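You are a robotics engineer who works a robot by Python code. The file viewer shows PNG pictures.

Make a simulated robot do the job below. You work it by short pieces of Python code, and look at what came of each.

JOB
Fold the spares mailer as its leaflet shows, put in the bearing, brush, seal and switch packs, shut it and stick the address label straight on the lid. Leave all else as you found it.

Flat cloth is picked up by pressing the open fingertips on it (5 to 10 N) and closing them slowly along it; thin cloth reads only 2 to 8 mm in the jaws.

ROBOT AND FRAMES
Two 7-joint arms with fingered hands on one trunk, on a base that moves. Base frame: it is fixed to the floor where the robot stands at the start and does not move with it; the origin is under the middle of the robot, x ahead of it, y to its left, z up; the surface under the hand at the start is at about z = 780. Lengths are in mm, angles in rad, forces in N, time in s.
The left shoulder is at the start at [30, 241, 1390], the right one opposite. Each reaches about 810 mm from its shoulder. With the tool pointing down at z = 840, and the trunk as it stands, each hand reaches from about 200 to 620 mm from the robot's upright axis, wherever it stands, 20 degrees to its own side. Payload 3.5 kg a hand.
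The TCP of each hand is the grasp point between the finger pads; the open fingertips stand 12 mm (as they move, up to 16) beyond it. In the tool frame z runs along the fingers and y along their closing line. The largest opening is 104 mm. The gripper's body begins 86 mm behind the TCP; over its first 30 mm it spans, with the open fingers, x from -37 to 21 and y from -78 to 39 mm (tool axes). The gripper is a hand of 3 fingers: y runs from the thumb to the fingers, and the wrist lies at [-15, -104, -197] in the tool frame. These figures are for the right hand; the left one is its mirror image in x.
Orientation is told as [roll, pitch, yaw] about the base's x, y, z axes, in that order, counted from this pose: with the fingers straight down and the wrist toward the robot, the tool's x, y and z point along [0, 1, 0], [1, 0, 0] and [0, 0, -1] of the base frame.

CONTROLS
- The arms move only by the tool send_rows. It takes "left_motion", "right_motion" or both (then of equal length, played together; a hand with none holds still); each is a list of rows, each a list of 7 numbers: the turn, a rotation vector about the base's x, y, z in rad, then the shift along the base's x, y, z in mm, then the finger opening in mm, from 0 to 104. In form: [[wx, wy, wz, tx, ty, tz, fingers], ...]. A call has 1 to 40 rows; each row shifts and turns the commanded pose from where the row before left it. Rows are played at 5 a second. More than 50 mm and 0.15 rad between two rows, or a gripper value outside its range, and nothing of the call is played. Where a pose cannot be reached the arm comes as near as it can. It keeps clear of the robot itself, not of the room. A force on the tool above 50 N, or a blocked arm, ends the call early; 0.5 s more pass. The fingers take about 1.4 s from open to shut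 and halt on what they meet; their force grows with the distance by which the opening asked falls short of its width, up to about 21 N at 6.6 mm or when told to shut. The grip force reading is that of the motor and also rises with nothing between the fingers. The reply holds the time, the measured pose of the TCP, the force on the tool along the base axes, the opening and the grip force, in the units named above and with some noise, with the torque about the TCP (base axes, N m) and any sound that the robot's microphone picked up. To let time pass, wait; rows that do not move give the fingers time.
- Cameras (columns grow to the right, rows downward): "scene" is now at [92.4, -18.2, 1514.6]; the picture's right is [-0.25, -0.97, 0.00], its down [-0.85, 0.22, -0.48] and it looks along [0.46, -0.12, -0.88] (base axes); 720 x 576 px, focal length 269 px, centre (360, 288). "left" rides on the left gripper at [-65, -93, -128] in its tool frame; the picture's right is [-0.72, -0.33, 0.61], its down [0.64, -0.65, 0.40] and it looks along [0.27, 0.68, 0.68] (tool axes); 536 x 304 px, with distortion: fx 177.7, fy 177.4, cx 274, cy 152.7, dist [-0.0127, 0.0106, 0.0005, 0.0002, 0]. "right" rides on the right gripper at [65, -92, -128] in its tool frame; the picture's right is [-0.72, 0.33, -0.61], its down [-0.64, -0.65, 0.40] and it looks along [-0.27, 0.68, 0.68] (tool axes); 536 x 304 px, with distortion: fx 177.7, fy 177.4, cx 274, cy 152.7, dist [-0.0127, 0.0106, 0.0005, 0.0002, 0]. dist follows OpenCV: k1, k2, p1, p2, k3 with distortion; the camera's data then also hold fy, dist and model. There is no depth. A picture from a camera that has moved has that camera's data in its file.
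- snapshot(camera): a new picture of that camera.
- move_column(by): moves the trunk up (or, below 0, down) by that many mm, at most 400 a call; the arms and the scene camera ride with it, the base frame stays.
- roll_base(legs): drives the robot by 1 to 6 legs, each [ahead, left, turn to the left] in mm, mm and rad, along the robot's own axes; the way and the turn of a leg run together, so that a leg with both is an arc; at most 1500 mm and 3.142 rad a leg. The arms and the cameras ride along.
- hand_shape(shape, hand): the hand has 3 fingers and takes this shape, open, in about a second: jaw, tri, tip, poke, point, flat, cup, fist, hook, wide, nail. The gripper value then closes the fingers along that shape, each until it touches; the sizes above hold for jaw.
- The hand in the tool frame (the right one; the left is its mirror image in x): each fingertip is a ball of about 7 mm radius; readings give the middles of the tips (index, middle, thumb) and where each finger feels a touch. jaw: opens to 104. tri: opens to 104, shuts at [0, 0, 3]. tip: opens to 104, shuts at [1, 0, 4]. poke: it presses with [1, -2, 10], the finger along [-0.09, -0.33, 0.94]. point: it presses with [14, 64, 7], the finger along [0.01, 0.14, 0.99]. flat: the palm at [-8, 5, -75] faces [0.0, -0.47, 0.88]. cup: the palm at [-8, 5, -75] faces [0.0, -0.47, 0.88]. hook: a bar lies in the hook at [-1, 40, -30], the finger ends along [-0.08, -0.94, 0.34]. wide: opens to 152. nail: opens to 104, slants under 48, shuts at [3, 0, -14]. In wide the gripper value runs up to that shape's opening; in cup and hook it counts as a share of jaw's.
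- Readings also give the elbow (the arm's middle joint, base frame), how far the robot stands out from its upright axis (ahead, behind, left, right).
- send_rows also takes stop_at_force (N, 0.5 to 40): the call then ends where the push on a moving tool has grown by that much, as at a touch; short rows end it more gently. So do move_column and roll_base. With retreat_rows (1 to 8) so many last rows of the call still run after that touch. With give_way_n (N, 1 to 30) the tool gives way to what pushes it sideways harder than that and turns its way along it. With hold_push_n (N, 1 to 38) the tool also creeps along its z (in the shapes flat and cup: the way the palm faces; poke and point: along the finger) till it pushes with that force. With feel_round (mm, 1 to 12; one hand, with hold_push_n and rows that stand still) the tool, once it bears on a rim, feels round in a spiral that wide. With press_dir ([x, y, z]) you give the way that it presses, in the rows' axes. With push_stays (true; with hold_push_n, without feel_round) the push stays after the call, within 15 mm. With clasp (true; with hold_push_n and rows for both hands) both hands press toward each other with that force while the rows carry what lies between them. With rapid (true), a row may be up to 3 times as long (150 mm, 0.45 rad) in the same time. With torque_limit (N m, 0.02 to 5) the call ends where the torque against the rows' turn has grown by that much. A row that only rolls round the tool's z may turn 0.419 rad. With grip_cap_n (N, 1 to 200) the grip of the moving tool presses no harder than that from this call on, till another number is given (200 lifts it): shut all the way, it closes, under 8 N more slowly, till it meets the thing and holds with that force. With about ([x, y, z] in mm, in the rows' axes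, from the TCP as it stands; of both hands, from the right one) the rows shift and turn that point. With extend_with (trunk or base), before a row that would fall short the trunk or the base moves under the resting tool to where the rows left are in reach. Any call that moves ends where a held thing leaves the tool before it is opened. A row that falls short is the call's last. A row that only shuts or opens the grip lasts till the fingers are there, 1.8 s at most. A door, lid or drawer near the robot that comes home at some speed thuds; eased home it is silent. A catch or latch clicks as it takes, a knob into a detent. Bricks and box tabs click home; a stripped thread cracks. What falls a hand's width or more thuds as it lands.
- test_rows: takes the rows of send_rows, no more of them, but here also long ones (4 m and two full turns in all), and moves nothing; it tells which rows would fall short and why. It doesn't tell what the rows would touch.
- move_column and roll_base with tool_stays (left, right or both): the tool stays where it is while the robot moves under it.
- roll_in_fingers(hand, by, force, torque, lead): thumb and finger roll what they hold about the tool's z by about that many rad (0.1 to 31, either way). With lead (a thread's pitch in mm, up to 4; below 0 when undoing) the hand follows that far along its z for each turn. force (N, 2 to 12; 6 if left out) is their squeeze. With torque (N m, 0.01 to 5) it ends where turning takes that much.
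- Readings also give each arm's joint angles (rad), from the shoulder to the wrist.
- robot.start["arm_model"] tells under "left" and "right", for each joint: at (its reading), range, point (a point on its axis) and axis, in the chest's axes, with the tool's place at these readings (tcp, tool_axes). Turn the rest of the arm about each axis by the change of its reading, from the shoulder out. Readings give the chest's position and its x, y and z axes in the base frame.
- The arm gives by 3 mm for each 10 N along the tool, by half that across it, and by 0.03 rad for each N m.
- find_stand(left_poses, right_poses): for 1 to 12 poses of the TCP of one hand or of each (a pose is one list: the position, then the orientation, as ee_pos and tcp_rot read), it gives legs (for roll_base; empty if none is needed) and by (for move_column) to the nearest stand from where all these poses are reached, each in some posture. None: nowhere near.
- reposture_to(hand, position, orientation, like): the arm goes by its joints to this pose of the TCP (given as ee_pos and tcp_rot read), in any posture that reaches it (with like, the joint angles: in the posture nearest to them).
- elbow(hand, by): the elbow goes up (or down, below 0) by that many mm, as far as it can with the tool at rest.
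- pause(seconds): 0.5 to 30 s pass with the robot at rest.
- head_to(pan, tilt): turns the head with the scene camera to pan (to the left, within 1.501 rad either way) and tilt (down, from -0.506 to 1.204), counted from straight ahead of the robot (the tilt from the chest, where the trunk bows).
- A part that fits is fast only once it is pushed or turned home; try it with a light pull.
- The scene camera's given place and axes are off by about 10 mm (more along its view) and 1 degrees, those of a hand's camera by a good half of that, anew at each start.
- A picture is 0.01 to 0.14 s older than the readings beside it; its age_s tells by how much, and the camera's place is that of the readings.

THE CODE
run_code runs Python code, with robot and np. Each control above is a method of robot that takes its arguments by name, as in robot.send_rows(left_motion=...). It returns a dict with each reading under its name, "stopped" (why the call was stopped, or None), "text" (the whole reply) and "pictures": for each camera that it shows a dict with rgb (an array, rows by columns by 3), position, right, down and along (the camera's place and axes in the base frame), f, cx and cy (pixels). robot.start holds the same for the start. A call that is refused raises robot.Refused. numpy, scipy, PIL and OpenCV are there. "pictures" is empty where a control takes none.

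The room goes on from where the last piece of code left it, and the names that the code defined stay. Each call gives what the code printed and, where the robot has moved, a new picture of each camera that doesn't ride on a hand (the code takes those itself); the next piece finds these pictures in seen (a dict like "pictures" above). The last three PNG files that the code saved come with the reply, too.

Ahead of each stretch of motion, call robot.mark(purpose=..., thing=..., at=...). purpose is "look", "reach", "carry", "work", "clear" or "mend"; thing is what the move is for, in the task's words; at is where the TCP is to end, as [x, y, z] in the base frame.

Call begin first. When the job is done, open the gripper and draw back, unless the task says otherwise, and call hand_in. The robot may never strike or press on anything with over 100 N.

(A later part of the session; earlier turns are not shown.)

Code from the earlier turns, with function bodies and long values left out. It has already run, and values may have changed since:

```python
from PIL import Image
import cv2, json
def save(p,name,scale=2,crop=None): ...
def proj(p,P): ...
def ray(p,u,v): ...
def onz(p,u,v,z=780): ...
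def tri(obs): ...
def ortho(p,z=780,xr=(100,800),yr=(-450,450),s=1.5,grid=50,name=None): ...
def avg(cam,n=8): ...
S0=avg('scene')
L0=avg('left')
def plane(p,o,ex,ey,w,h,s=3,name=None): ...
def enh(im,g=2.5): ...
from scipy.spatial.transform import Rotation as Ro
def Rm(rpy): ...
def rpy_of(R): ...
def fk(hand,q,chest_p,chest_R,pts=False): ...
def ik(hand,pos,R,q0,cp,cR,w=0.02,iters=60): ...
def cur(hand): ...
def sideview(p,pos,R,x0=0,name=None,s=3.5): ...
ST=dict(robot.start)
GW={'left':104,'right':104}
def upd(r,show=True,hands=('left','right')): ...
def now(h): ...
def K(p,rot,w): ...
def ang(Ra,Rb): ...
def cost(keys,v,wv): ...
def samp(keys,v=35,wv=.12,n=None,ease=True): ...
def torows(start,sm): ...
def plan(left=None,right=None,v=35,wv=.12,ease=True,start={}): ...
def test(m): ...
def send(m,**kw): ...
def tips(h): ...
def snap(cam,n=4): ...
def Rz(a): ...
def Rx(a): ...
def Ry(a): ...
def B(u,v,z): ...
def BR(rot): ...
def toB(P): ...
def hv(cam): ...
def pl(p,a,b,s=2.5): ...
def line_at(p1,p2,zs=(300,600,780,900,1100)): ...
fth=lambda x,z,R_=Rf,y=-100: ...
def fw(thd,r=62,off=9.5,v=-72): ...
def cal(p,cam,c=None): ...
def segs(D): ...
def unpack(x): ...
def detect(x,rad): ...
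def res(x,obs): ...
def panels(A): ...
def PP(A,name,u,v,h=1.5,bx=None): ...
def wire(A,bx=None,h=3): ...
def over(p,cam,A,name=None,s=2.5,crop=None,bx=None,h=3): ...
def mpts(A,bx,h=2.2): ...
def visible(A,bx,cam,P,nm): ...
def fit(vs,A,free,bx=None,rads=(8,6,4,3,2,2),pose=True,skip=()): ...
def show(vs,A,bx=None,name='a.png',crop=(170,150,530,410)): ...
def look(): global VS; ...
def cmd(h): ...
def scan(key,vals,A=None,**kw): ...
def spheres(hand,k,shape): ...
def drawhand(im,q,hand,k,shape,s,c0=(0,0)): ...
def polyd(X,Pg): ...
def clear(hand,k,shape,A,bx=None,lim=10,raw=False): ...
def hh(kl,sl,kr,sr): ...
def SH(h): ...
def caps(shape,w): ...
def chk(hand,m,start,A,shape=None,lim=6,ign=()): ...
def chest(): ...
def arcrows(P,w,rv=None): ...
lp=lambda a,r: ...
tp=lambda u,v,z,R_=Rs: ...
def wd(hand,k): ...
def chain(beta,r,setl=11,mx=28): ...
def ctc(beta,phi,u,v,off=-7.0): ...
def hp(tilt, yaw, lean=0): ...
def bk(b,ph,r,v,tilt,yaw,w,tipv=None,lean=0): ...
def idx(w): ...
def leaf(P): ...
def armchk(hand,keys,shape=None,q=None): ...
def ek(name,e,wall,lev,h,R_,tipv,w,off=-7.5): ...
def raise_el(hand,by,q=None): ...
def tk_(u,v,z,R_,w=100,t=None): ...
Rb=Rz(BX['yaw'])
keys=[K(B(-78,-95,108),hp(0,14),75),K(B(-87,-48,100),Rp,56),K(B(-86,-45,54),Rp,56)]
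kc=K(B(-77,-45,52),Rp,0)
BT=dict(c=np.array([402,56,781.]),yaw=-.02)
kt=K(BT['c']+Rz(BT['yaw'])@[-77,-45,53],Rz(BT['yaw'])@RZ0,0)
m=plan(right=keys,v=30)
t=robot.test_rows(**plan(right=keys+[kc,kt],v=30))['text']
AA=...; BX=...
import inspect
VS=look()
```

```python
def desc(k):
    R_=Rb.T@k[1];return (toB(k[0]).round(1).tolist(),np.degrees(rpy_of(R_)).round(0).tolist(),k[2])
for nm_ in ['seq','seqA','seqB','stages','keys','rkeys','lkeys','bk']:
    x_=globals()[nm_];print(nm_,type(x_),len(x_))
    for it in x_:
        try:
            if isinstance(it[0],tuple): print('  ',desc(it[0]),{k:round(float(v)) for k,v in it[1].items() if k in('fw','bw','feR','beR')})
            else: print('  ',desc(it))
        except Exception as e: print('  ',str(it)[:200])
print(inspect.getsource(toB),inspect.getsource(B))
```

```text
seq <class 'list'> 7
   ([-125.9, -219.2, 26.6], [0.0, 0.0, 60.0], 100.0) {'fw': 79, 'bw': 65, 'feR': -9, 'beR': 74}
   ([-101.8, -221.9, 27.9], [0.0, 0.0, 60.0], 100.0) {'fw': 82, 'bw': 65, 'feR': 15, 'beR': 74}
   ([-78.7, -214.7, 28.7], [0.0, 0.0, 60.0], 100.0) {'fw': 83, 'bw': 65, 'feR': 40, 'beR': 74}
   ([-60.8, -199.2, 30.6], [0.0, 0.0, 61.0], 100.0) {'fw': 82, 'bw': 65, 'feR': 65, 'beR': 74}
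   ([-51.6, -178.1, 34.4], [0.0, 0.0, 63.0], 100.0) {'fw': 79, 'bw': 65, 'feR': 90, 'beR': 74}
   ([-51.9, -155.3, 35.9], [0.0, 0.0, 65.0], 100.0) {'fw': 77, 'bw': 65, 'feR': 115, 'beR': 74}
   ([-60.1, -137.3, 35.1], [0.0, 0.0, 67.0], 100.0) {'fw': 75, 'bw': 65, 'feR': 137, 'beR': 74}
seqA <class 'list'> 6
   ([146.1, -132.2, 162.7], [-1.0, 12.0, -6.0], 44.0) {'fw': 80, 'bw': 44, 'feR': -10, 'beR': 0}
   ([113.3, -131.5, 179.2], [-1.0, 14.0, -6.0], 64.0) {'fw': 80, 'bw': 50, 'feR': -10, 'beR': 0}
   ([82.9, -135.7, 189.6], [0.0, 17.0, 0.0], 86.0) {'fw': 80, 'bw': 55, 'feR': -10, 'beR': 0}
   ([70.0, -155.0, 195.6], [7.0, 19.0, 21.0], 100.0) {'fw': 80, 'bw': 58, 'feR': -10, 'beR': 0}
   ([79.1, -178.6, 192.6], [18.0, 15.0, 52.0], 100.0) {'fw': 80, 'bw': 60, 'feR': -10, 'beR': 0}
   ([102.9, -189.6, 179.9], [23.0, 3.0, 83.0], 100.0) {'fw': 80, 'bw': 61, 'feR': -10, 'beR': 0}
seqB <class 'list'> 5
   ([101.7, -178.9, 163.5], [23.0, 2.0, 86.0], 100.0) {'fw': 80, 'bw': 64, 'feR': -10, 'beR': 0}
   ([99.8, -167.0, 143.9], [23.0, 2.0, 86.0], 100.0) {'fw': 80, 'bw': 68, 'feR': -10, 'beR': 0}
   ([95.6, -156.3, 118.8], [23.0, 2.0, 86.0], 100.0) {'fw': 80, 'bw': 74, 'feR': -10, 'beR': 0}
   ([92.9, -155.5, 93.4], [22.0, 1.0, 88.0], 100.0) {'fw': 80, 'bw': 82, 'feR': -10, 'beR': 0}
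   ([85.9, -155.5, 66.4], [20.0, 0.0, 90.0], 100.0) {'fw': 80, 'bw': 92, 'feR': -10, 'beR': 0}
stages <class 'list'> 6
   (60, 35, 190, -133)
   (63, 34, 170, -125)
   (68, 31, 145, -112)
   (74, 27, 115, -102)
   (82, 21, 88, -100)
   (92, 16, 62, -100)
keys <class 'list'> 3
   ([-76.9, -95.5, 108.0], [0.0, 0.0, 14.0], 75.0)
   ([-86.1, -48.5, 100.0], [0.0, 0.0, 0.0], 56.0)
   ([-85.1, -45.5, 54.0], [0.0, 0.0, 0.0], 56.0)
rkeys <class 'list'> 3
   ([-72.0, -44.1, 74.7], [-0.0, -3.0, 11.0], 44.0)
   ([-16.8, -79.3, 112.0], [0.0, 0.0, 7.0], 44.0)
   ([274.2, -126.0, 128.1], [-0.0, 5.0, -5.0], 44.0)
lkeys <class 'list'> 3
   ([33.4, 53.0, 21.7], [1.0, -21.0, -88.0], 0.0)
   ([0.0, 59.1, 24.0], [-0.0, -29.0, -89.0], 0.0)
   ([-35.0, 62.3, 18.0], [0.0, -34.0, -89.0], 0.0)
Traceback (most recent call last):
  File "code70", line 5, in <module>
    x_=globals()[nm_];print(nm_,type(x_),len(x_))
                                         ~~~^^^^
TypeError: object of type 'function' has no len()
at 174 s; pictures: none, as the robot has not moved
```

```python
BX0=dict(BX);BX=dict(BT);Rb=Rz(BX['yaw'])
AT=dict(AA,fw=90)
def tipv(which,w,hand='left'):
    f=min(w,104)/104;s=-1 if hand=='left' else 1
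    return {'i':np.array([6*s,7+52*f,3.5]),'m':np.array([-11*s,7+52*f,4]),'t':np.array([0,-8-52*f,2.5])}[which]
def earpose(name,e,wall,lev,h,R_,w,hand='left',A=None):
    s=1 if name[2]=='L' else -1;wk='bw' if name[0]=='b' else 'fw';A_=dict(A or AT,**{name:e,wk:wall});sg=1 if name[0]=='b' else -1
    c=PP(A_,name,(76.3+h)*sg,s*(117.5+lev),-7);n=PP(A_,name,(76.3+h)*sg,s*(117.5+lev),-8)-c
    tv=(tipv('i',w,hand)+tipv('m',w,hand))/2;k=K(c-R_@tv,R_,w);sh=0
    for it in range(6):
        cl_=clear(hand,k,'jaw',A_,lim=99);d=cl_[name][0]
        if abs(d)<.3: break
        k=(k[0]-n*d,R_,w);sh-=d
    return k,A_,cl_,sh
out=[]
for w in (0,50,100):
  for yaw in (-20,-35,-50,-65,-80):
    for lean in (0,15,30):
      for tilt in (-15,0,15):
        R_=hp(tilt,yaw,lean);row=[]
        for e,wall,h in ((0,64,32),(45,70,28),(90,68,24),(137,64,22)):
            k,A_,cl_,sh=earpose('beL',e,wall,56,h,R_,w)
            o=min((v[0],n) for n,v in cl_.items() if n!='beL');row.append((o[0],o[1],round(sh),cl_['beL'][1][2],round(wd('left',k))))
        out.append((min(r[0] for r in row),max(r[4] for r in row),w,yaw,lean,tilt,row))
out=[o for o in out if o[1]<570];out.sort(key=lambda o:-o[0])
for o in out[:25]: print(o)
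```

```text
(10.5, 488, 100, -35, 0, 15, [(10.5, 'table', 17, -42, 488), (24.4, 'soL', 14, -37, 438), (24.9, 'feL', 10, -37, 401), (23.9, 'feL', 2, -11, 408)])
(9.8, 524, 100, -50, 0, 15, [(9.8, 'table', 18, -42, 524), (24.0, 'soL', 14, -37, 473), (32.8, 'soL', 8, -12, 435), (30.4, 'base', 5, -11, 437)])
(9.2, 564, 100, -65, 0, 15, [(9.2, 'table', 18, -37, 564), (24.0, 'soL', 13, -37, 512), (32.5, 'soL', 7, -12, 473), (30.7, 'base', 7, -11, 473)])
(7.5, 453, 50, -20, 15, 15, [(7.5, 'dfL', 13, -39, 453), (25.2, 'soL', 13, -33, 408), (33.7, 'soL', 13, -33, 376), (31.2, 'base', 5, -9, 383)])
(7.3, 486, 50, -35, 15, 15, [(7.3, 'siL', 16, -39, 486), (23.5, 'siL', 14, -33, 439), (32.4, 'soL', 12, -33, 404), (29.7, 'base', 4, -35, 406)])
(5.9, 458, 100, -20, 0, 15, [(9.5, 'dfL', 15, -42, 458), (25.0, 'soL', 14, -37, 410), (6.5, 'feL', 11, -37, 377), (5.9, 'feL', 4, -12, 386)])
(5.2, 537, 100, -65, 0, 0, [(5.2, 'siL', 32, -47, 537), (24.2, 'soL', 20, -37, 479), (34.5, 'soL', 7, -12, 434), (31.5, 'bw', 4, -11, 435)])
(4.2, 448, 50, -20, 0, 0, [(4.2, 'dfL', 14, -39, 448), (25.0, 'soL', 17, -39, 404), (34.5, 'soL', 16, -33, 370), (32.3, 'base', 6, -9, 379)])
(4.2, 569, 50, -80, 0, 0, [(4.2, 'dfL', 31, -46, 569), (22.5, 'dfL', 26, -33, 516), (34.5, 'soL', 20, -35, 470), (33.7, 'base', 10, -7, 466)])
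(3.9, 527, 50, -50, 15, 15, [(3.9, 'siL', 17, -39, 527), (20.6, 'siL', 15, -33, 480), (29.6, 'soL', 10, -33, 441), (27.8, 'soL', 7, -35, 439)])
(3.3, 546, 0, -50, 30, 15, [(3.3, 'table', 26, -17, 546), (20.8, 'soL', 15, -29, 492), (29.8, 'soL', 12, -29, 454), (28.6, 'base', 8, -30, 450)])
(3.3, 472, 50, -35, 0, 0, [(3.3, 'dfL', 19, -46, 472), (24.1, 'soL', 20, -39, 426), (34.5, 'soL', 18, -33, 388), (32.6, 'base', 7, -35, 392)])
(3.1, 535, 50, -65, 0, 0, [(3.1, 'dfL', 28, -46, 535), (23.1, 'soL', 25, -39, 485), (34.5, 'soL', 18, -33, 440), (33.6, 'base', 10, -35, 437)])
(2.7, 473, 100, -35, 0, 0, [(2.7, 'siL', 34, -52, 473), (23.9, 'soL', 21, -37, 415), (18.5, 'feL', 10, -12, 374), (20.9, 'feL', 1, 3, 380)])
(2.7, 503, 100, -50, 0, 0, [(2.7, 'siL', 34, -47, 503), (23.9, 'soL', 21, -37, 446), (34.5, 'soL', 8, -12, 402), (31.0, 'base', 2, -11, 405)])
(2.6, 502, 50, -50, 0, 0, [(2.6, 'dfL', 24, -46, 502), (23.4, 'soL', 23, -39, 454), (34.5, 'soL', 18, -33, 412), (33.4, 'base', 9, -35, 411)])
(0.8, 484, 100, -35, 15, 15, [(0.8, 'siL', 27, -42, 484), (21.7, 'siL', 14, -37, 429), (16.0, 'feL', 7, -12, 391), (19.5, 'feL', 1, 3, 395)])
(0.5, 450, 100, -20, 0, 0, [(2.7, 'siL', 34, -52, 450), (24.0, 'soL', 21, -37, 391), (0.5, 'feL', 11, -37, 354), (2.3, 'feL', 3, 3, 363)])
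(-0.4, 453, 100, -20, 15, 15, [(3.0, 'siL', 30, -47, 453), (24.1, 'soL', 17, -37, 396), (-0.4, 'feL', 9, -12, 360), (1.8, 'feL', 3, 3, 367)])
(-0.7, 551, 0, -65, 15, 0, [(-0.7, 'dfL', 26, -41, 551), (18.7, 'soL', 27, -35, 505), (30.6, 'soL', 20, -29, 459), (30.5, 'base', 12, -20, 452)])
(-1.2, 528, 0, -35, 15, 15, [(-1.2, 'table', 47, -43, 528), (12.0, 'dfL', 12, -35, 449), (28.2, 'dfL', 20, -29, 417), (29.7, 'bw', 19, -30, 411)])
(-1.5, 547, 0, -50, 15, 15, [(-1.5, 'dfL', 30, -30, 547), (8.7, 'dfL', 16, -29, 487), (29.3, 'dfL', 21, -29, 450), (34.0, 'bw', 22, -30, 439)])
(-1.5, 542, 0, -50, 30, 0, [(-1.5, 'table', 30, -41, 542), (16.1, 'soL', 22, -29, 492), (26.9, 'soL', 11, -29, 450), (24.6, 'base', 5, -4, 447)])
(-2.0, 548, 50, -80, 0, -15, [(-2.0, 'table', 48, -59, 548), (17.9, 'siL', 33, -39, 486), (31.4, 'siL', 19, -35, 435), (29.6, 'soL', 7, -7, 432)])
(-2.3, 496, 0, -20, 30, 15, [(-2.3, 'table', 51, -37, 496), (21.9, 'soL', 13, -7, 417), (30.6, 'soL', 14, -29, 387), (28.3, 'base', 5, -7, 392)])
at 174 s; pictures: none, as the robot has not moved
```

```python
def setbx(b):
    global BX,Rb
    BX=dict(b);Rb=Rz(BX['yaw'])
def cat(*ms):
    hs=set(k for m in ms for k in m);o={h:[] for h in hs}
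    for m in ms:
        n=len(next(iter(m.values())))
        for h in hs:
            o[h]+= m[h] if h in m else [[0,0,0,0,0,0,o[h][-1][6] if o[h] else GW[h[:-7]]]]*n
    return o
def poses(hand,m,start):
    k=start;o=[]
    for r in m[hand+'_motion']:
        k=(k[0]+r[3:6],Ro.from_rotvec(r[:3]).as_matrix()@k[1],r[6]);o.append(k)
    return o
setbx(BX0)
kc=K(B(-91.5,-45,52),hp(0,0),0)
l0=cmd('left');l1=K(B(-35,72,55),hp(0,-88,30),0);l2=K(B(-40,105,112),hp(0,-82,20),25)
setbx(BT)
kt=K(B(-91.5,-45,52.5),hp(0,0),0)
fs=[]
for e,yaw in ((-9,-60),(15,-60),(40,-60),(65,-61),(90,-63),(115,-65),(136,-67)):
    k,A_,cl_,sh=earpose('feL',e,87,54,24,hp(0,yaw),100);fs.append((k,A_));print(e,desc(k),round(sh),{n:v for n,v in cl_.items() if v[0]<12},wd('left',k))
kf=fs[0][0]
l3=K(kf[0]+Rb@np.array([-8,-12,85]),kf[1],100);l4=K(kf[0]+Rb@np.array([-14,0,22]),kf[1],100)
m1=plan(left=[l1,l2],right=[kc],start={'left':l0});m2=plan(left=[l3,l4],right=[kt],start={'left':l2,'right':kc},v=32)
for r_ in m1['right_motion'][1:]: r_[6]=0
m=cat(m1,m2);test(m)
PL=poses('left',m,l0);PR=poses('right',m,now('right'));n1=len(m1['left_motion'])
for i,(a,b) in enumerate(zip(PL,PR)):
    if i<n1: bx=BX0
    else:
        yw=rpy_of(b[1])[2];bx={'yaw':yw,'c':np.r_[(b[0]-Rz(yw)@np.array([-91.5,-45,0]))[:2],781]}
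    print(i,a[0].round(),b[0].round(),clear('left',a,'jaw',AA,bx,lim=14),hh(a,'jaw',b,'jaw'),(a[0]+a[1]@np.array([15,-104,-197])).round())
print(armchk('right',PR),armchk('left',PL))
```

```text
-9 ([-141.0, 215.1, 27.5], [0.0, 0.0, -60.0], 100) 16 {'feL': (-0.0, [13, 63, -40])} 354.0
15 ([-117.4, 224.0, 28.7], [0.0, 0.0, -60.0], 100) 16 {'feL': (-0.0, [13, 63, -40])} 369.1
40 ([-88.9, 219.8, 30.2], [0.0, 0.0, -60.0], 100) 12 {'feL': (-0.1, [13, 63, -40])} 383.0
65 ([-64.8, 202.6, 31.4], [0.0, 0.0, -61.0], 100) 6 {'feL': (-0.0, [13, 63, -32])} 392.9
90 ([-51.7, 182.6, 32.0], [0.0, 0.0, -63.0], 100) 7 {'feL': (0.0, [-7, 59, -12])} 398.2
115 ([-47.6, 161.2, 32.2], [0.0, 0.0, -65.0], 100) 9 {'feL': (-0.0, [-8, 57, -37])} 398.7
136 ([-51.2, 143.2, 31.9], [0.0, 0.0, -67.0], 100) 10 {'feL': (0.0, [-8, 57, -37])} 395.7
15 rows: every row is in reach
left fingertips at the last pose, as now bent (base frame): [[245.0, 271.0, 828.0], [264.0, 276.0, 826.0], [254.0, 273.0, 830.0]]
right fingertips at the last pose, as now bent (base frame): [[353.0, 19.0, 830.0], [346.0, 2.0, 829.0], [275.0, 14.0, 830.0]]
0 [338.  25. 795.] [310. -93. 835.] {'base': (-3.7, [0, -8, 3]), 'table': (-0.7, [0, -8, 3])} 71.5 [310. 219. 903.]
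1 [337.  31. 826.] [309. -93. 835.] {} 75.5 [307. 220. 942.]
2 [334.  41. 855.] [307. -92. 834.] {} 76.8 [300. 220. 985.]
3 [328.  57. 883.] [305. -92. 833.] {} 88.6 [ 288.  223. 1027.]
4 [325.  65. 893.] [305. -92. 833.] {} 95.9 [ 283.  226. 1043.]
5 [317.  90. 893.] [305. -86. 833.] {} 112.7 [ 275.  246. 1047.]
6 [303. 132. 893.] [306. -74. 833.] {} 139.5 [ 261.  279. 1055.]
7 [290. 168. 893.] [306. -62. 833.] {} 151.7 [ 249.  307. 1063.]
8 [280. 200. 893.] [307. -50. 833.] {} 156.9 [ 239.  330. 1070.]
9 [271. 226. 893.] [307. -39. 833.] {} 159.5 [ 230.  346. 1077.]
10 [264. 246. 893.] [308. -27. 833.] {} 158.4 [ 224.  357. 1083.]
11 [258. 259. 893.] [308. -15. 833.] {} 153.1 [ 221.  360. 1089.]
12 [254. 268. 883.] [309.  -4. 833.] {} 148.1 [ 217.  366. 1080.]
13 [252. 273. 846.] [309.   8. 833.] {'feL': (1.4, [11, 57, 4])} 148.2 [ 215.  372. 1043.]
14 [251. 274. 830.] [310.  13. 834.] {'feL': (0.4, [12, 62, -11])} 148.3 [ 214.  372. 1027.]
[(317.6, 159), (317.3, 159), (317.0, 159), (316.8, 160), (316.7, 160), (319.4, 156), (324.8, 151), (330.8, 146), (337.3, 143), (344.4, 142), (351.9, 142), (359.8, 144), (368.2, 148), (377.0, 153), (380.6, 156)] [(460.0, 377), (426.9, 382), (389.6, 388), (350.6, 401), (335.7, 408), (326.1, 431), (312.8, 470), (303.9, 503), (297.9, 530), (293.5, 551), (289.4, 567), (284.8, 576), (291.5, 583), (318.4, 585), (330.1, 585)]
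at 174 s; pictures: scene
```

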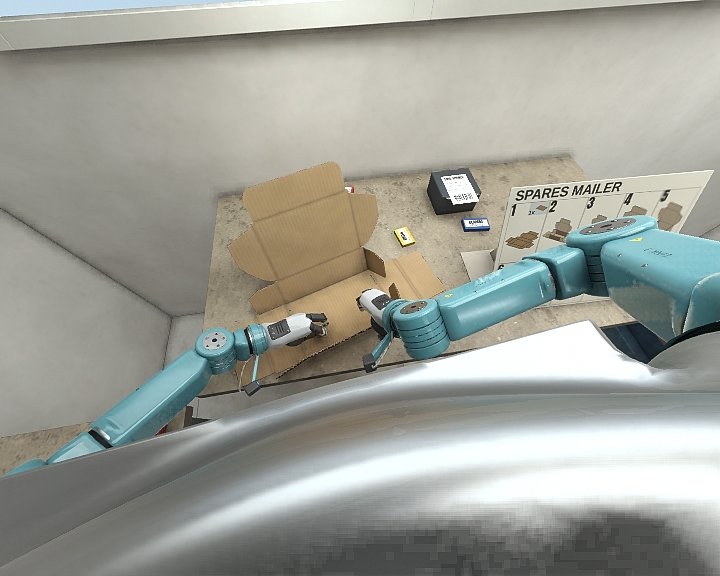

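```python
Sn=snap('scene')
a=cv2.resize(Sn['rgb'][330:500,0:300],None,fx=4,fy=4,interpolation=cv2.INTER_CUBIC)
b=cv2.resize(S0['rgb'][310:480,0:300],None,fx=4,fy=4,interpolation=cv2.INTER_CUBIC)
Image.fromarray(np.vstack([a,b])).save('a.png')
save(L0,'b.png',2.5)
print(S0['position'],Sn['position'],L0['position'])
```

```text
[  92.4  -18.2 1514.6] [ 112.6  -18.  1404.2] [ 254.8  -71.7 1149.4]
at 174 s; pictures: a.png, b.png
```

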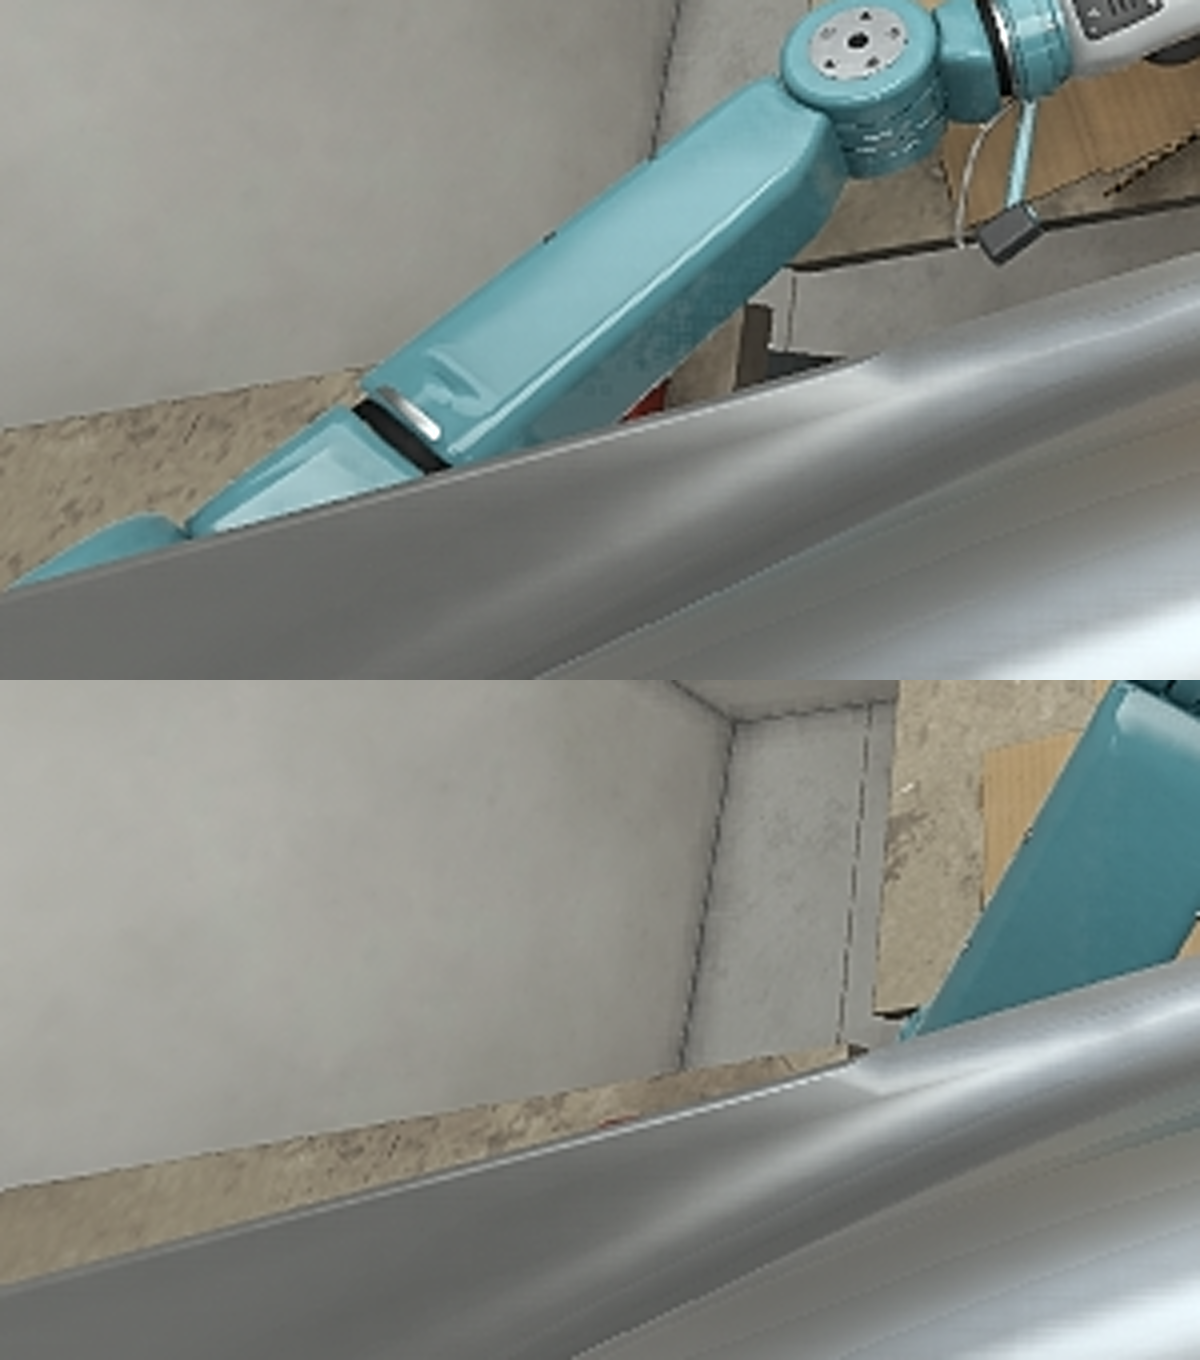

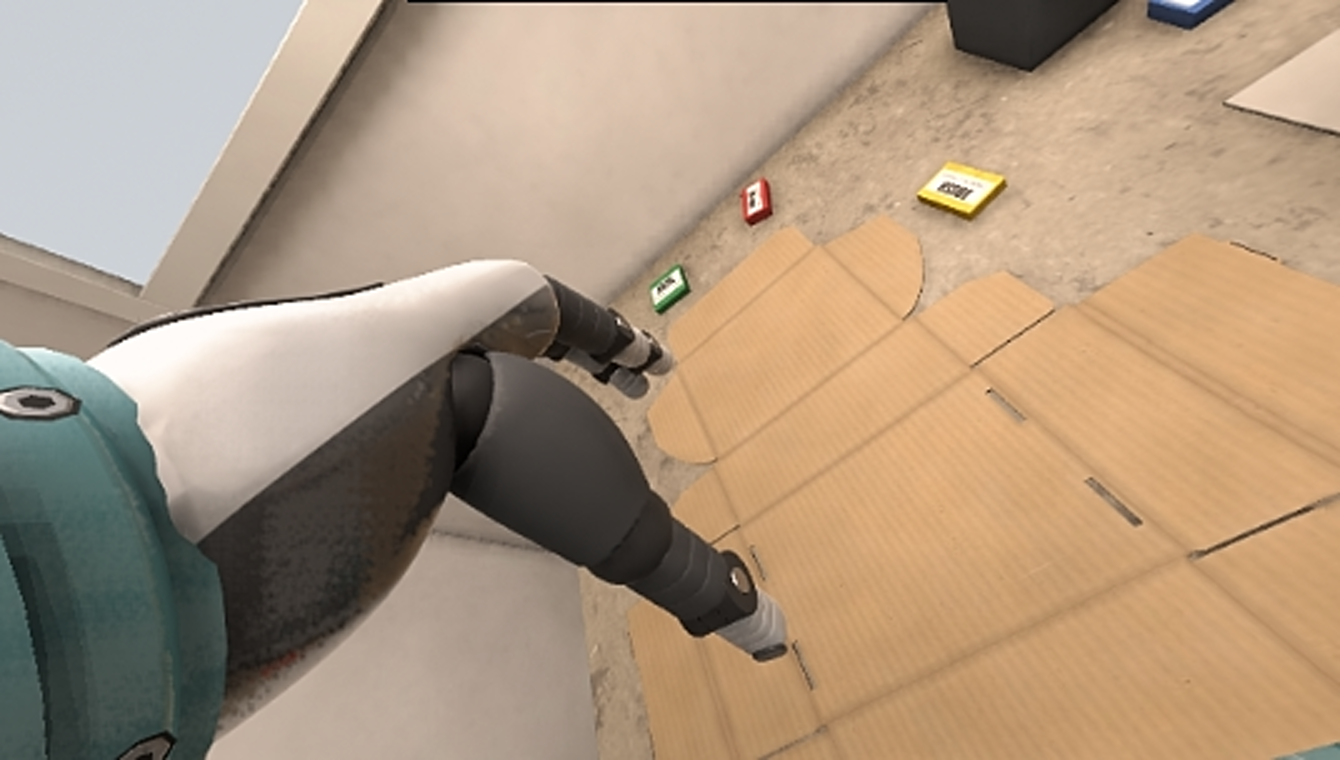

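```python
qa=cal(Sn,'scene');qb=cal(S0,'scene')
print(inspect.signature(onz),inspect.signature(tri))
for z in (700,781,820):
    print(z,'corner now',onz(qa,746/4,330+305/4,z).round(),'corner start',onz(qb,849/4,310+(1046-680)/4,z).round(),'tray',onz(qa,667/4,330+380/4,z).round(),onz(qb,635/4,310+(1118-680)/4,z).round(),'far edge',onz(qa,0,330+428/4,z).round())
print('floor corner',onz(qb,733/4,310+(722-680)/4,0).round(),onz(qb,683/4,310+(1068-680)/4,0).round())
```

```text
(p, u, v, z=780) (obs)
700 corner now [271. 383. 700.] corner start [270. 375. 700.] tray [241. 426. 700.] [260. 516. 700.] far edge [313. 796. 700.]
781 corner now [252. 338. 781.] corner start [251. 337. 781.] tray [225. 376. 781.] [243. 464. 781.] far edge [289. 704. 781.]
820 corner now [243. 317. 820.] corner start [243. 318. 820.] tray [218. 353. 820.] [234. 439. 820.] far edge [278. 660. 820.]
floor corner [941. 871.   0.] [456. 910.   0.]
at 174 s; pictures: none, as the robot has not moved
```

```python
setbx(BT)
kf=earpose('feL',-9,87,54,24,hp(0,-60),84)[0]
l3=K(kf[0]+Rb@np.array([-18,-4,78]),kf[1],84)
m1=plan(left=[l1,l2],right=[kc],start={'left':l0});m2=plan(left=[l3],right=[kt],start={'left':l2,'right':kc},v=28)
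for r_ in m1['right_motion'][1:]: r_[6]=0
m=cat(m1,m2)
PL=poses('left',m,l0);PR=poses('right',m,now('right'));n1=len(m1['left_motion'])
for i,(a,b) in enumerate(zip(PL,PR)):
    if i<n1: bx=BX0
    else:
        yw=rpy_of(b[1])[2];bx={'yaw':yw,'c':np.r_[(b[0]-Rz(yw)@np.array([-91.5,-45,0]))[:2],781]}
    print(i,a[0].round(),b[0].round(),clear('left',a,'jaw',AA,bx,lim=14))
robot.mark(purpose='carry',thing='mailer blank (slide it clear of the leaflet)',at=kt[0].round().tolist())
r=send(m)
look();AA,b_=fit(VS,dict(AA,fw=75),['fw','bw','feL','beL','feR','beR'],bx=BT,rads=(12,8,6,4,3,2));setbx(b_);show(VS,AA,crop=(130,150,490,410))
```

```text
0 [338.  25. 795.] [310. -93. 835.] {'base': (-3.7, [0, -8, 3]), 'table': (-0.7, [0, -8, 3])}
1 [337.  31. 826.] [309. -93. 835.] {}
2 [334.  41. 855.] [307. -92. 834.] {}
3 [328.  57. 883.] [305. -92. 833.] {}
4 [325.  65. 893.] [305. -92. 833.] {}
5 [320.  79. 893.] [305. -85. 833.] {}
6 [310. 104. 892.] [306. -72. 833.] {}
7 [301. 129. 891.] [306. -58. 833.] {}
8 [291. 154. 890.] [307. -45. 833.] {}
9 [282. 178. 889.] [308. -32. 833.] {}
10 [272. 203. 888.] [308. -19. 833.] {}
11 [263. 228. 888.] [309.  -6. 833.] {}
12 [253. 253. 887.] [309.   8. 833.] {}
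13 [250. 263. 886.] [310.  13. 834.] {}
t 177.7 stopped: None
  left [247.5, 264.3, 886.4] [-0.002, 0.019, -1.064] F [-0.4, 1.2, 0.1] T [0.02, -0.01, 0.0] w 85.0 g 0.1
  right [311.0, 13.3, 832.0] [0.002, 0.002, -0.018] F [-0.2, 0.4, 0.3] T [-0.04, -0.03, -0.06] w 0.2 g 21.2
  > right_touch: [[9.6, -1.9, 3.1], [-12.6, -2.7, 4.4], [0.9, -6.3, 1.3]]
  > left joints allow a turn about the tool's z of: [0.0, 0.0]
  > right joints allow a turn about the tool's z of: [0.524, -1.745]
fit [392.73  54.67 781.  ] -0.0262 {'fw': 78.4, 'bw': 64.1, 'feL': -16.5, 'beL': 183.3, 'feR': 66.3, 'beR': 66.6} [225, 182, 475] 0.67
at 178 s; pictures: scene, left.png, right.png, scene.png
```

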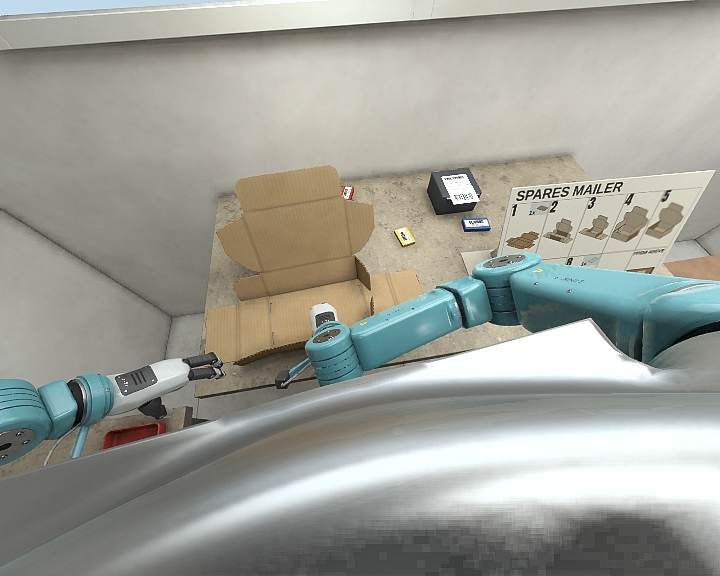

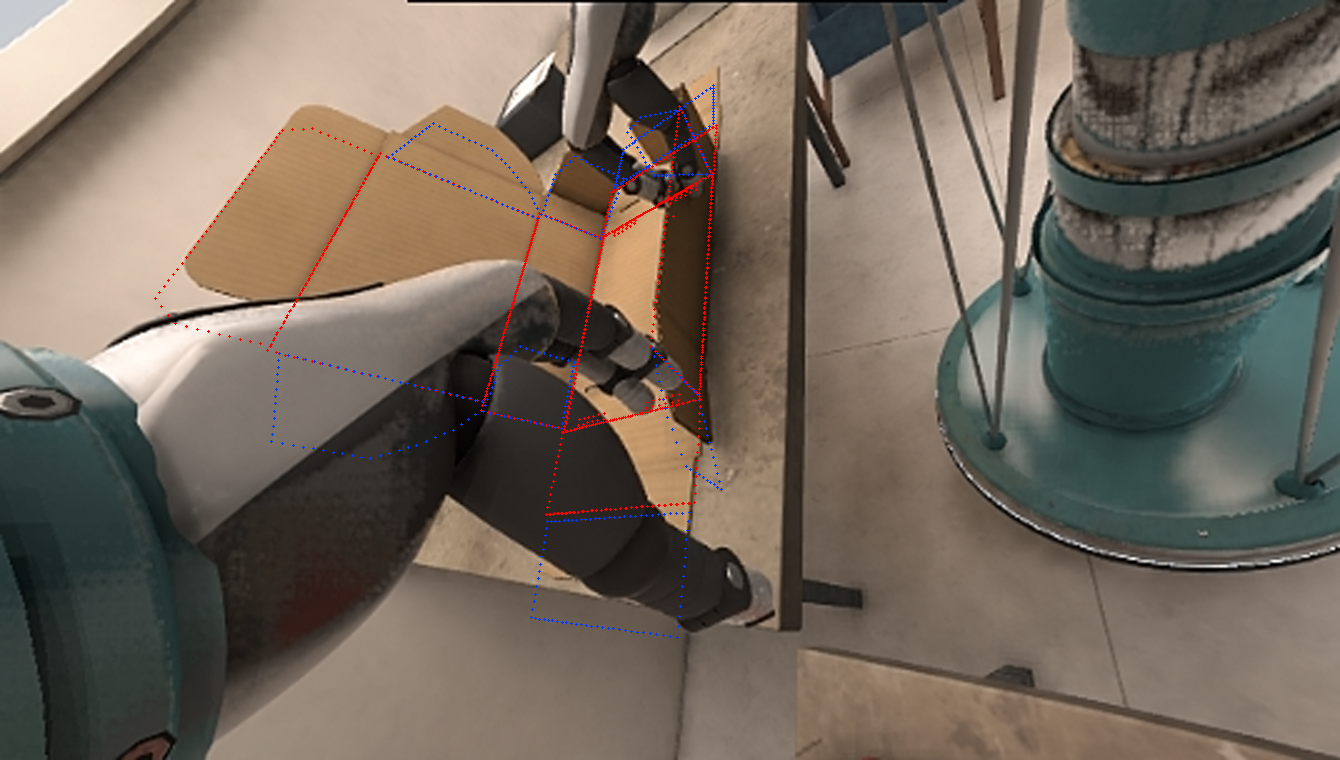

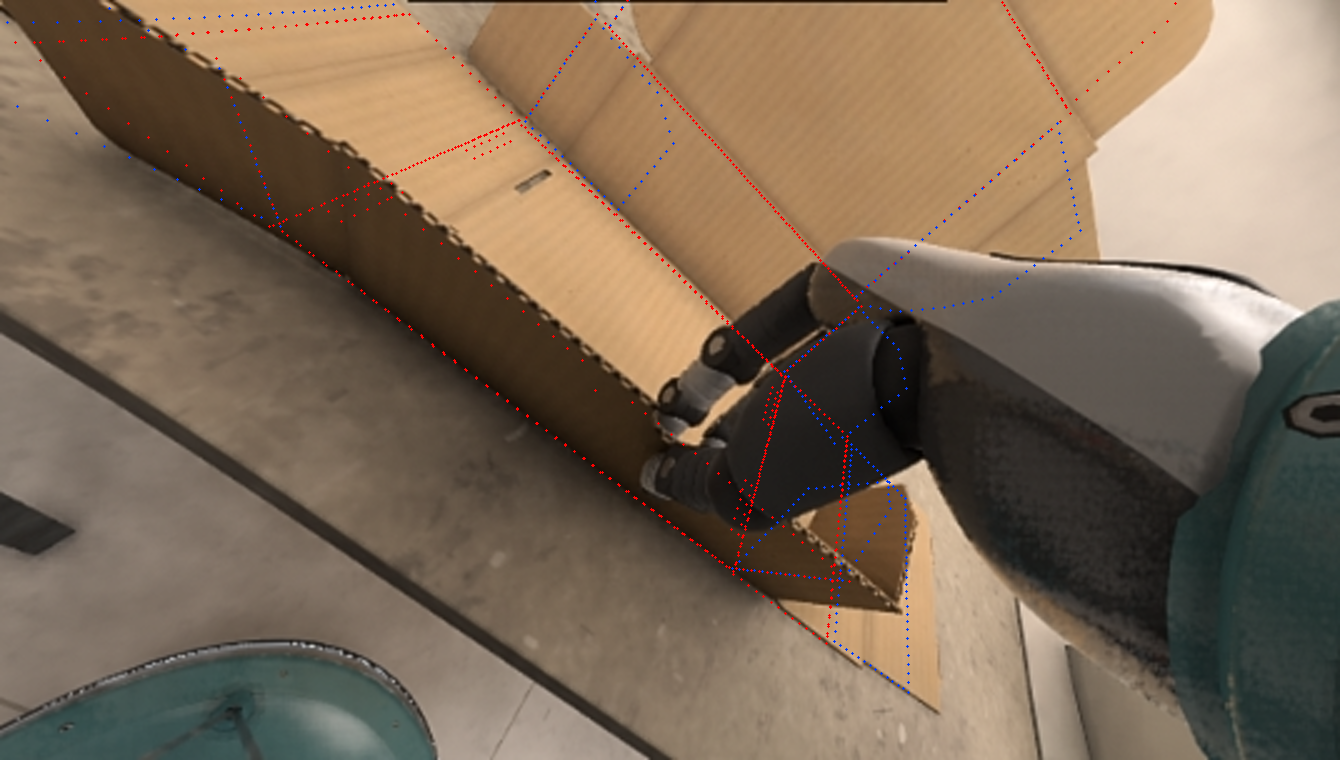

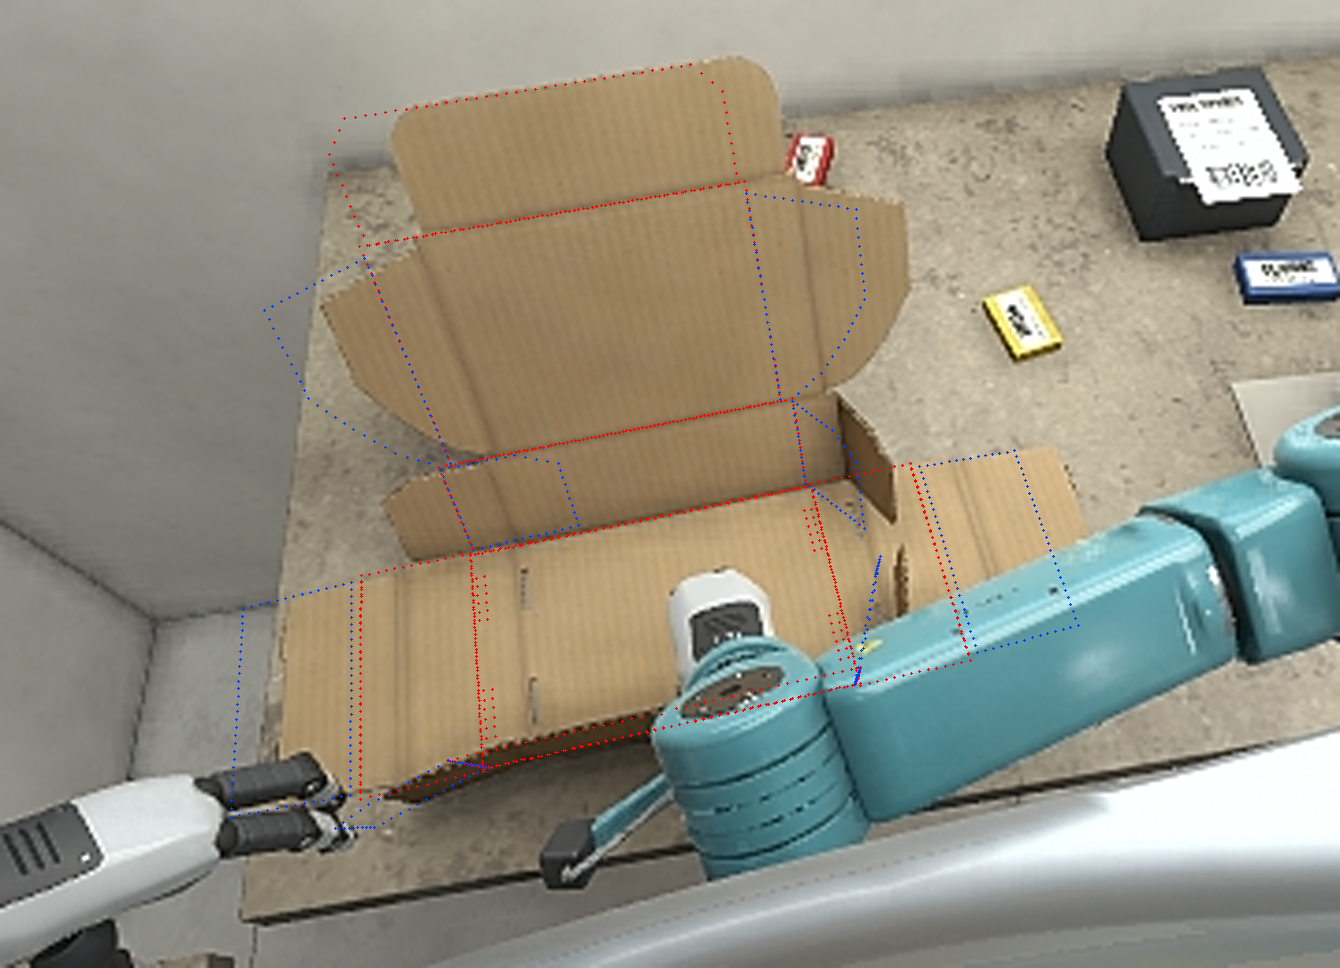

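```python
AA=dict(AA,fw=82,feL=-9,beL=-2,feR=78,beR=74)
AA,b_=fit(VS,AA,['fw','bw','feL','beL','feR','beR'],bx={'c':np.array([392,26,781.]),'yaw':-0.026},rads=(8,6,4,3,2));setbx(b_);show(VS,AA,crop=(130,150,490,410))
print(toB(now('right')[0]),toB(tips('right')))
```

```text
fit [392.04  25.92 781.  ] -0.0301 {'fw': 78.9, 'bw': 64.2, 'feL': -9.3, 'beL': -0.9, 'feR': 77.0, 'beR': 73.3} [312, 274, 570] 0.56
[-80.63 -15.05  51.  ] [[-78.36  -5.02  47.52]
 [-78.48 -27.42  47.97]
 [-90.74 -14.37  47.52]]
at 178 s; pictures: left.png, right.png, scene.png
```

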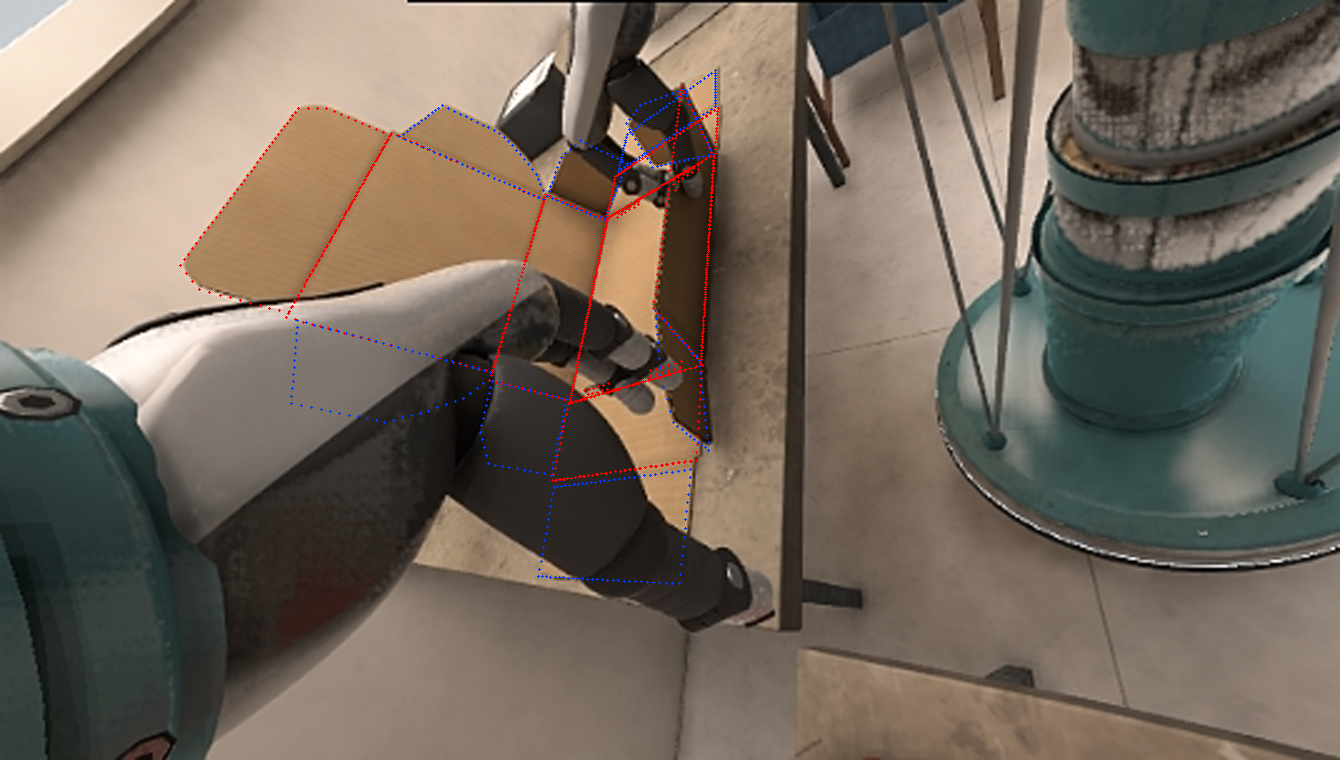

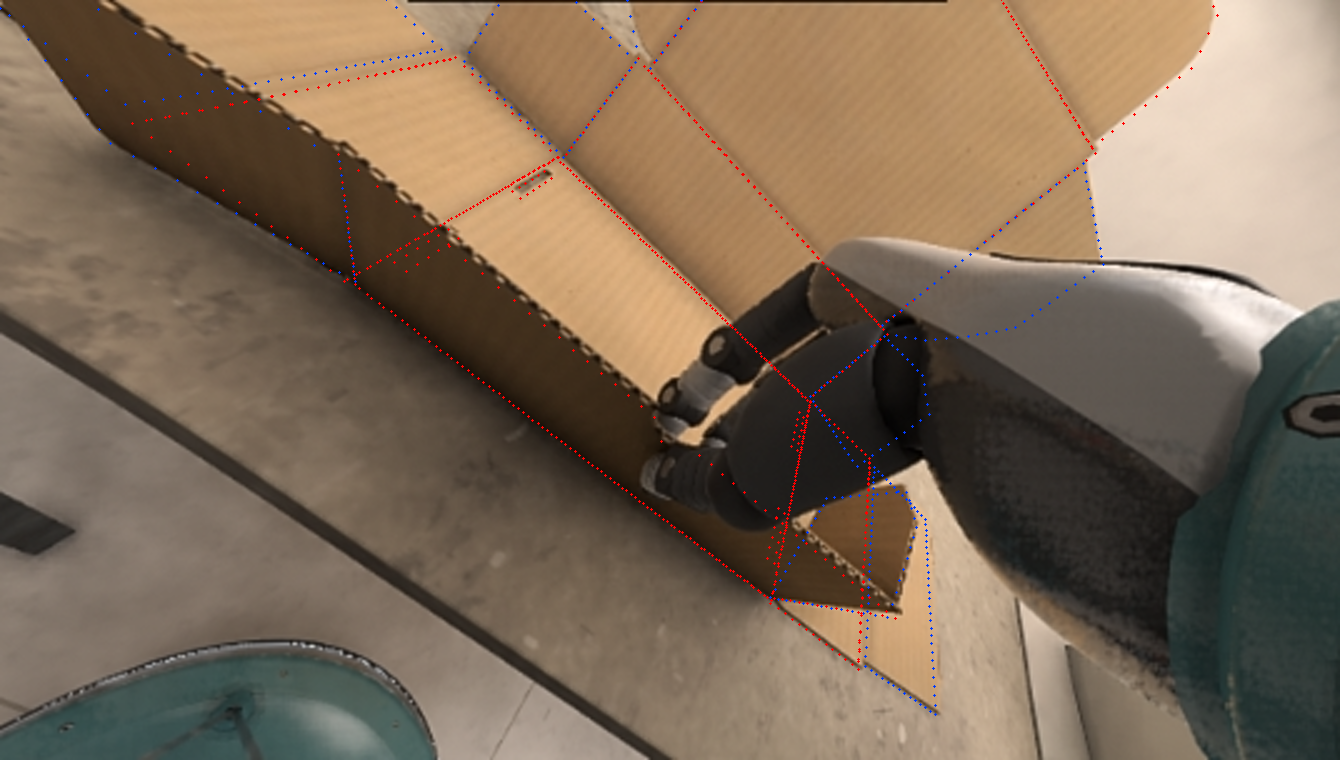

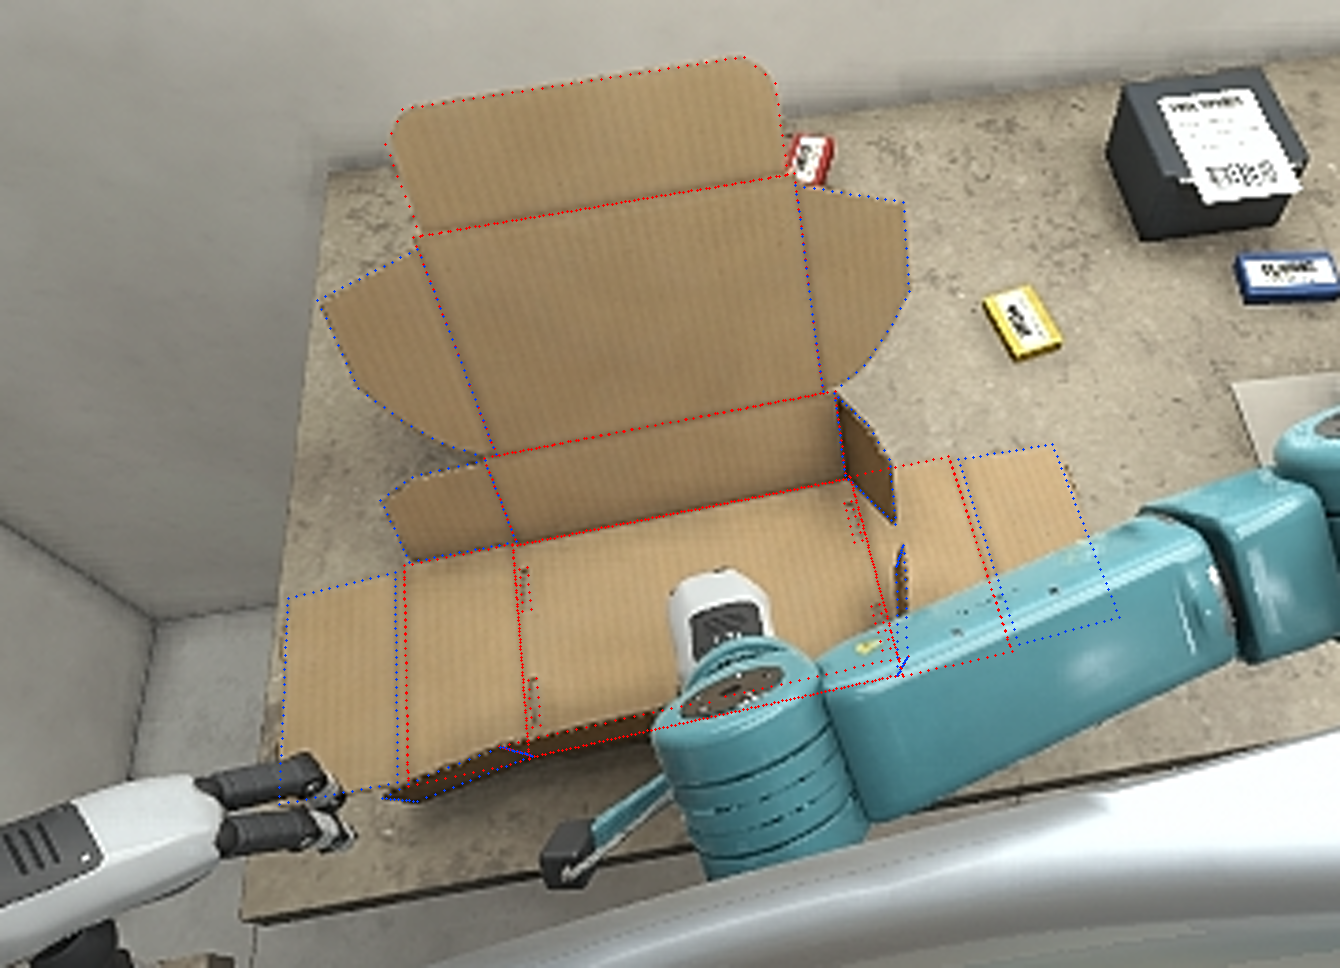

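```python
p0,R0_,_=now('right')
robot.mark(purpose='carry',thing='mailer blank (left flap over the table edge)',at=(p0+[2,31,0]).round().tolist())
r=send({'right_motion':[[0,0,.003,.6,9,.5,0],[0,0,.004,.9,14,0,0],[0,0,.003,.5,8,0,0]]})
robot.mark(purpose='work',thing='mailer front wall (hold it upright and down)',at=(p0+[8,31,-3]).round().tolist())
r=send({'right_motion':[[0,0,0,0,0,0,0],[0,0,0,3,0,0,0],[0,0,0,3,0,0,0]]},hold_push_n=16,push_stays=True)
look();AA,b_=fit(VS,dict(AA,fw=85),['fw','bw','feL','beL','feR','beR'],bx={'c':np.array([394,57,781.]),'yaw':-0.02},rads=(8,6,4,3,2));setbx(b_);show(VS,AA,crop=(130,150,490,410))
print(toB(now('right')[0]),toB(tips('right')))
```

```text
t 178.8 stopped: None
  left [247.5, 264.2, 886.4] [-0.002, 0.019, -1.064] F [0.5, 0.7, 0.1] T [-0.01, 0.01, 0.0] w 85.0 g 0.1
  right [312.8, 46.5, 833.4] [0.002, -0.003, -0.013] F [0.6, -0.3, 0.3] T [0.04, -0.05, -0.03] w 0.2 g 20.7
  > right_touch: [[6.6, -0.8, 3.9], [-10.2, -2.7, 4.3], [0.3, -5.3, 2.4]]
  > right joints allow a turn about the tool's z of: [0.524, -1.745]
t 179.9 stopped: None
  left [247.8, 263.4, 886.5] [-0.002, 0.019, -1.064] F [-0.2, 0.1, 0.5] T [0.03, -0.02, 0.01] w 85.0 g 0.1
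  right [317.0, 45.5, 831.5] [0.005, -0.003, -0.011] F [-2.4, -5.7, 17.0] T [0.03, 0.04, -0.05] w 0.2 g 20.8
  > right_touch: [[7.2, -0.5, 2.8], [-9.4, -3.1, 2.9], [-0.3, -5.2, 2.6]]
  > right joints allow a turn about the tool's z of: [0.698, -1.745]
fit [398.35  55.58 781.  ] -0.0414 {'fw': 82.4, 'bw': 65.2, 'feL': -23.2, 'beL': -369.6, 'feR': 70.9, 'beR': 68.8} [204, 163, 289] 0.93
[-80.86 -13.44  50.5 ] [[-77.97  -6.44  47.74]
 [-79.67 -22.9   47.76]
 [-90.47 -13.22  48.27]]
at 180 s; pictures: scene, left.png, right.png, scene.png
```

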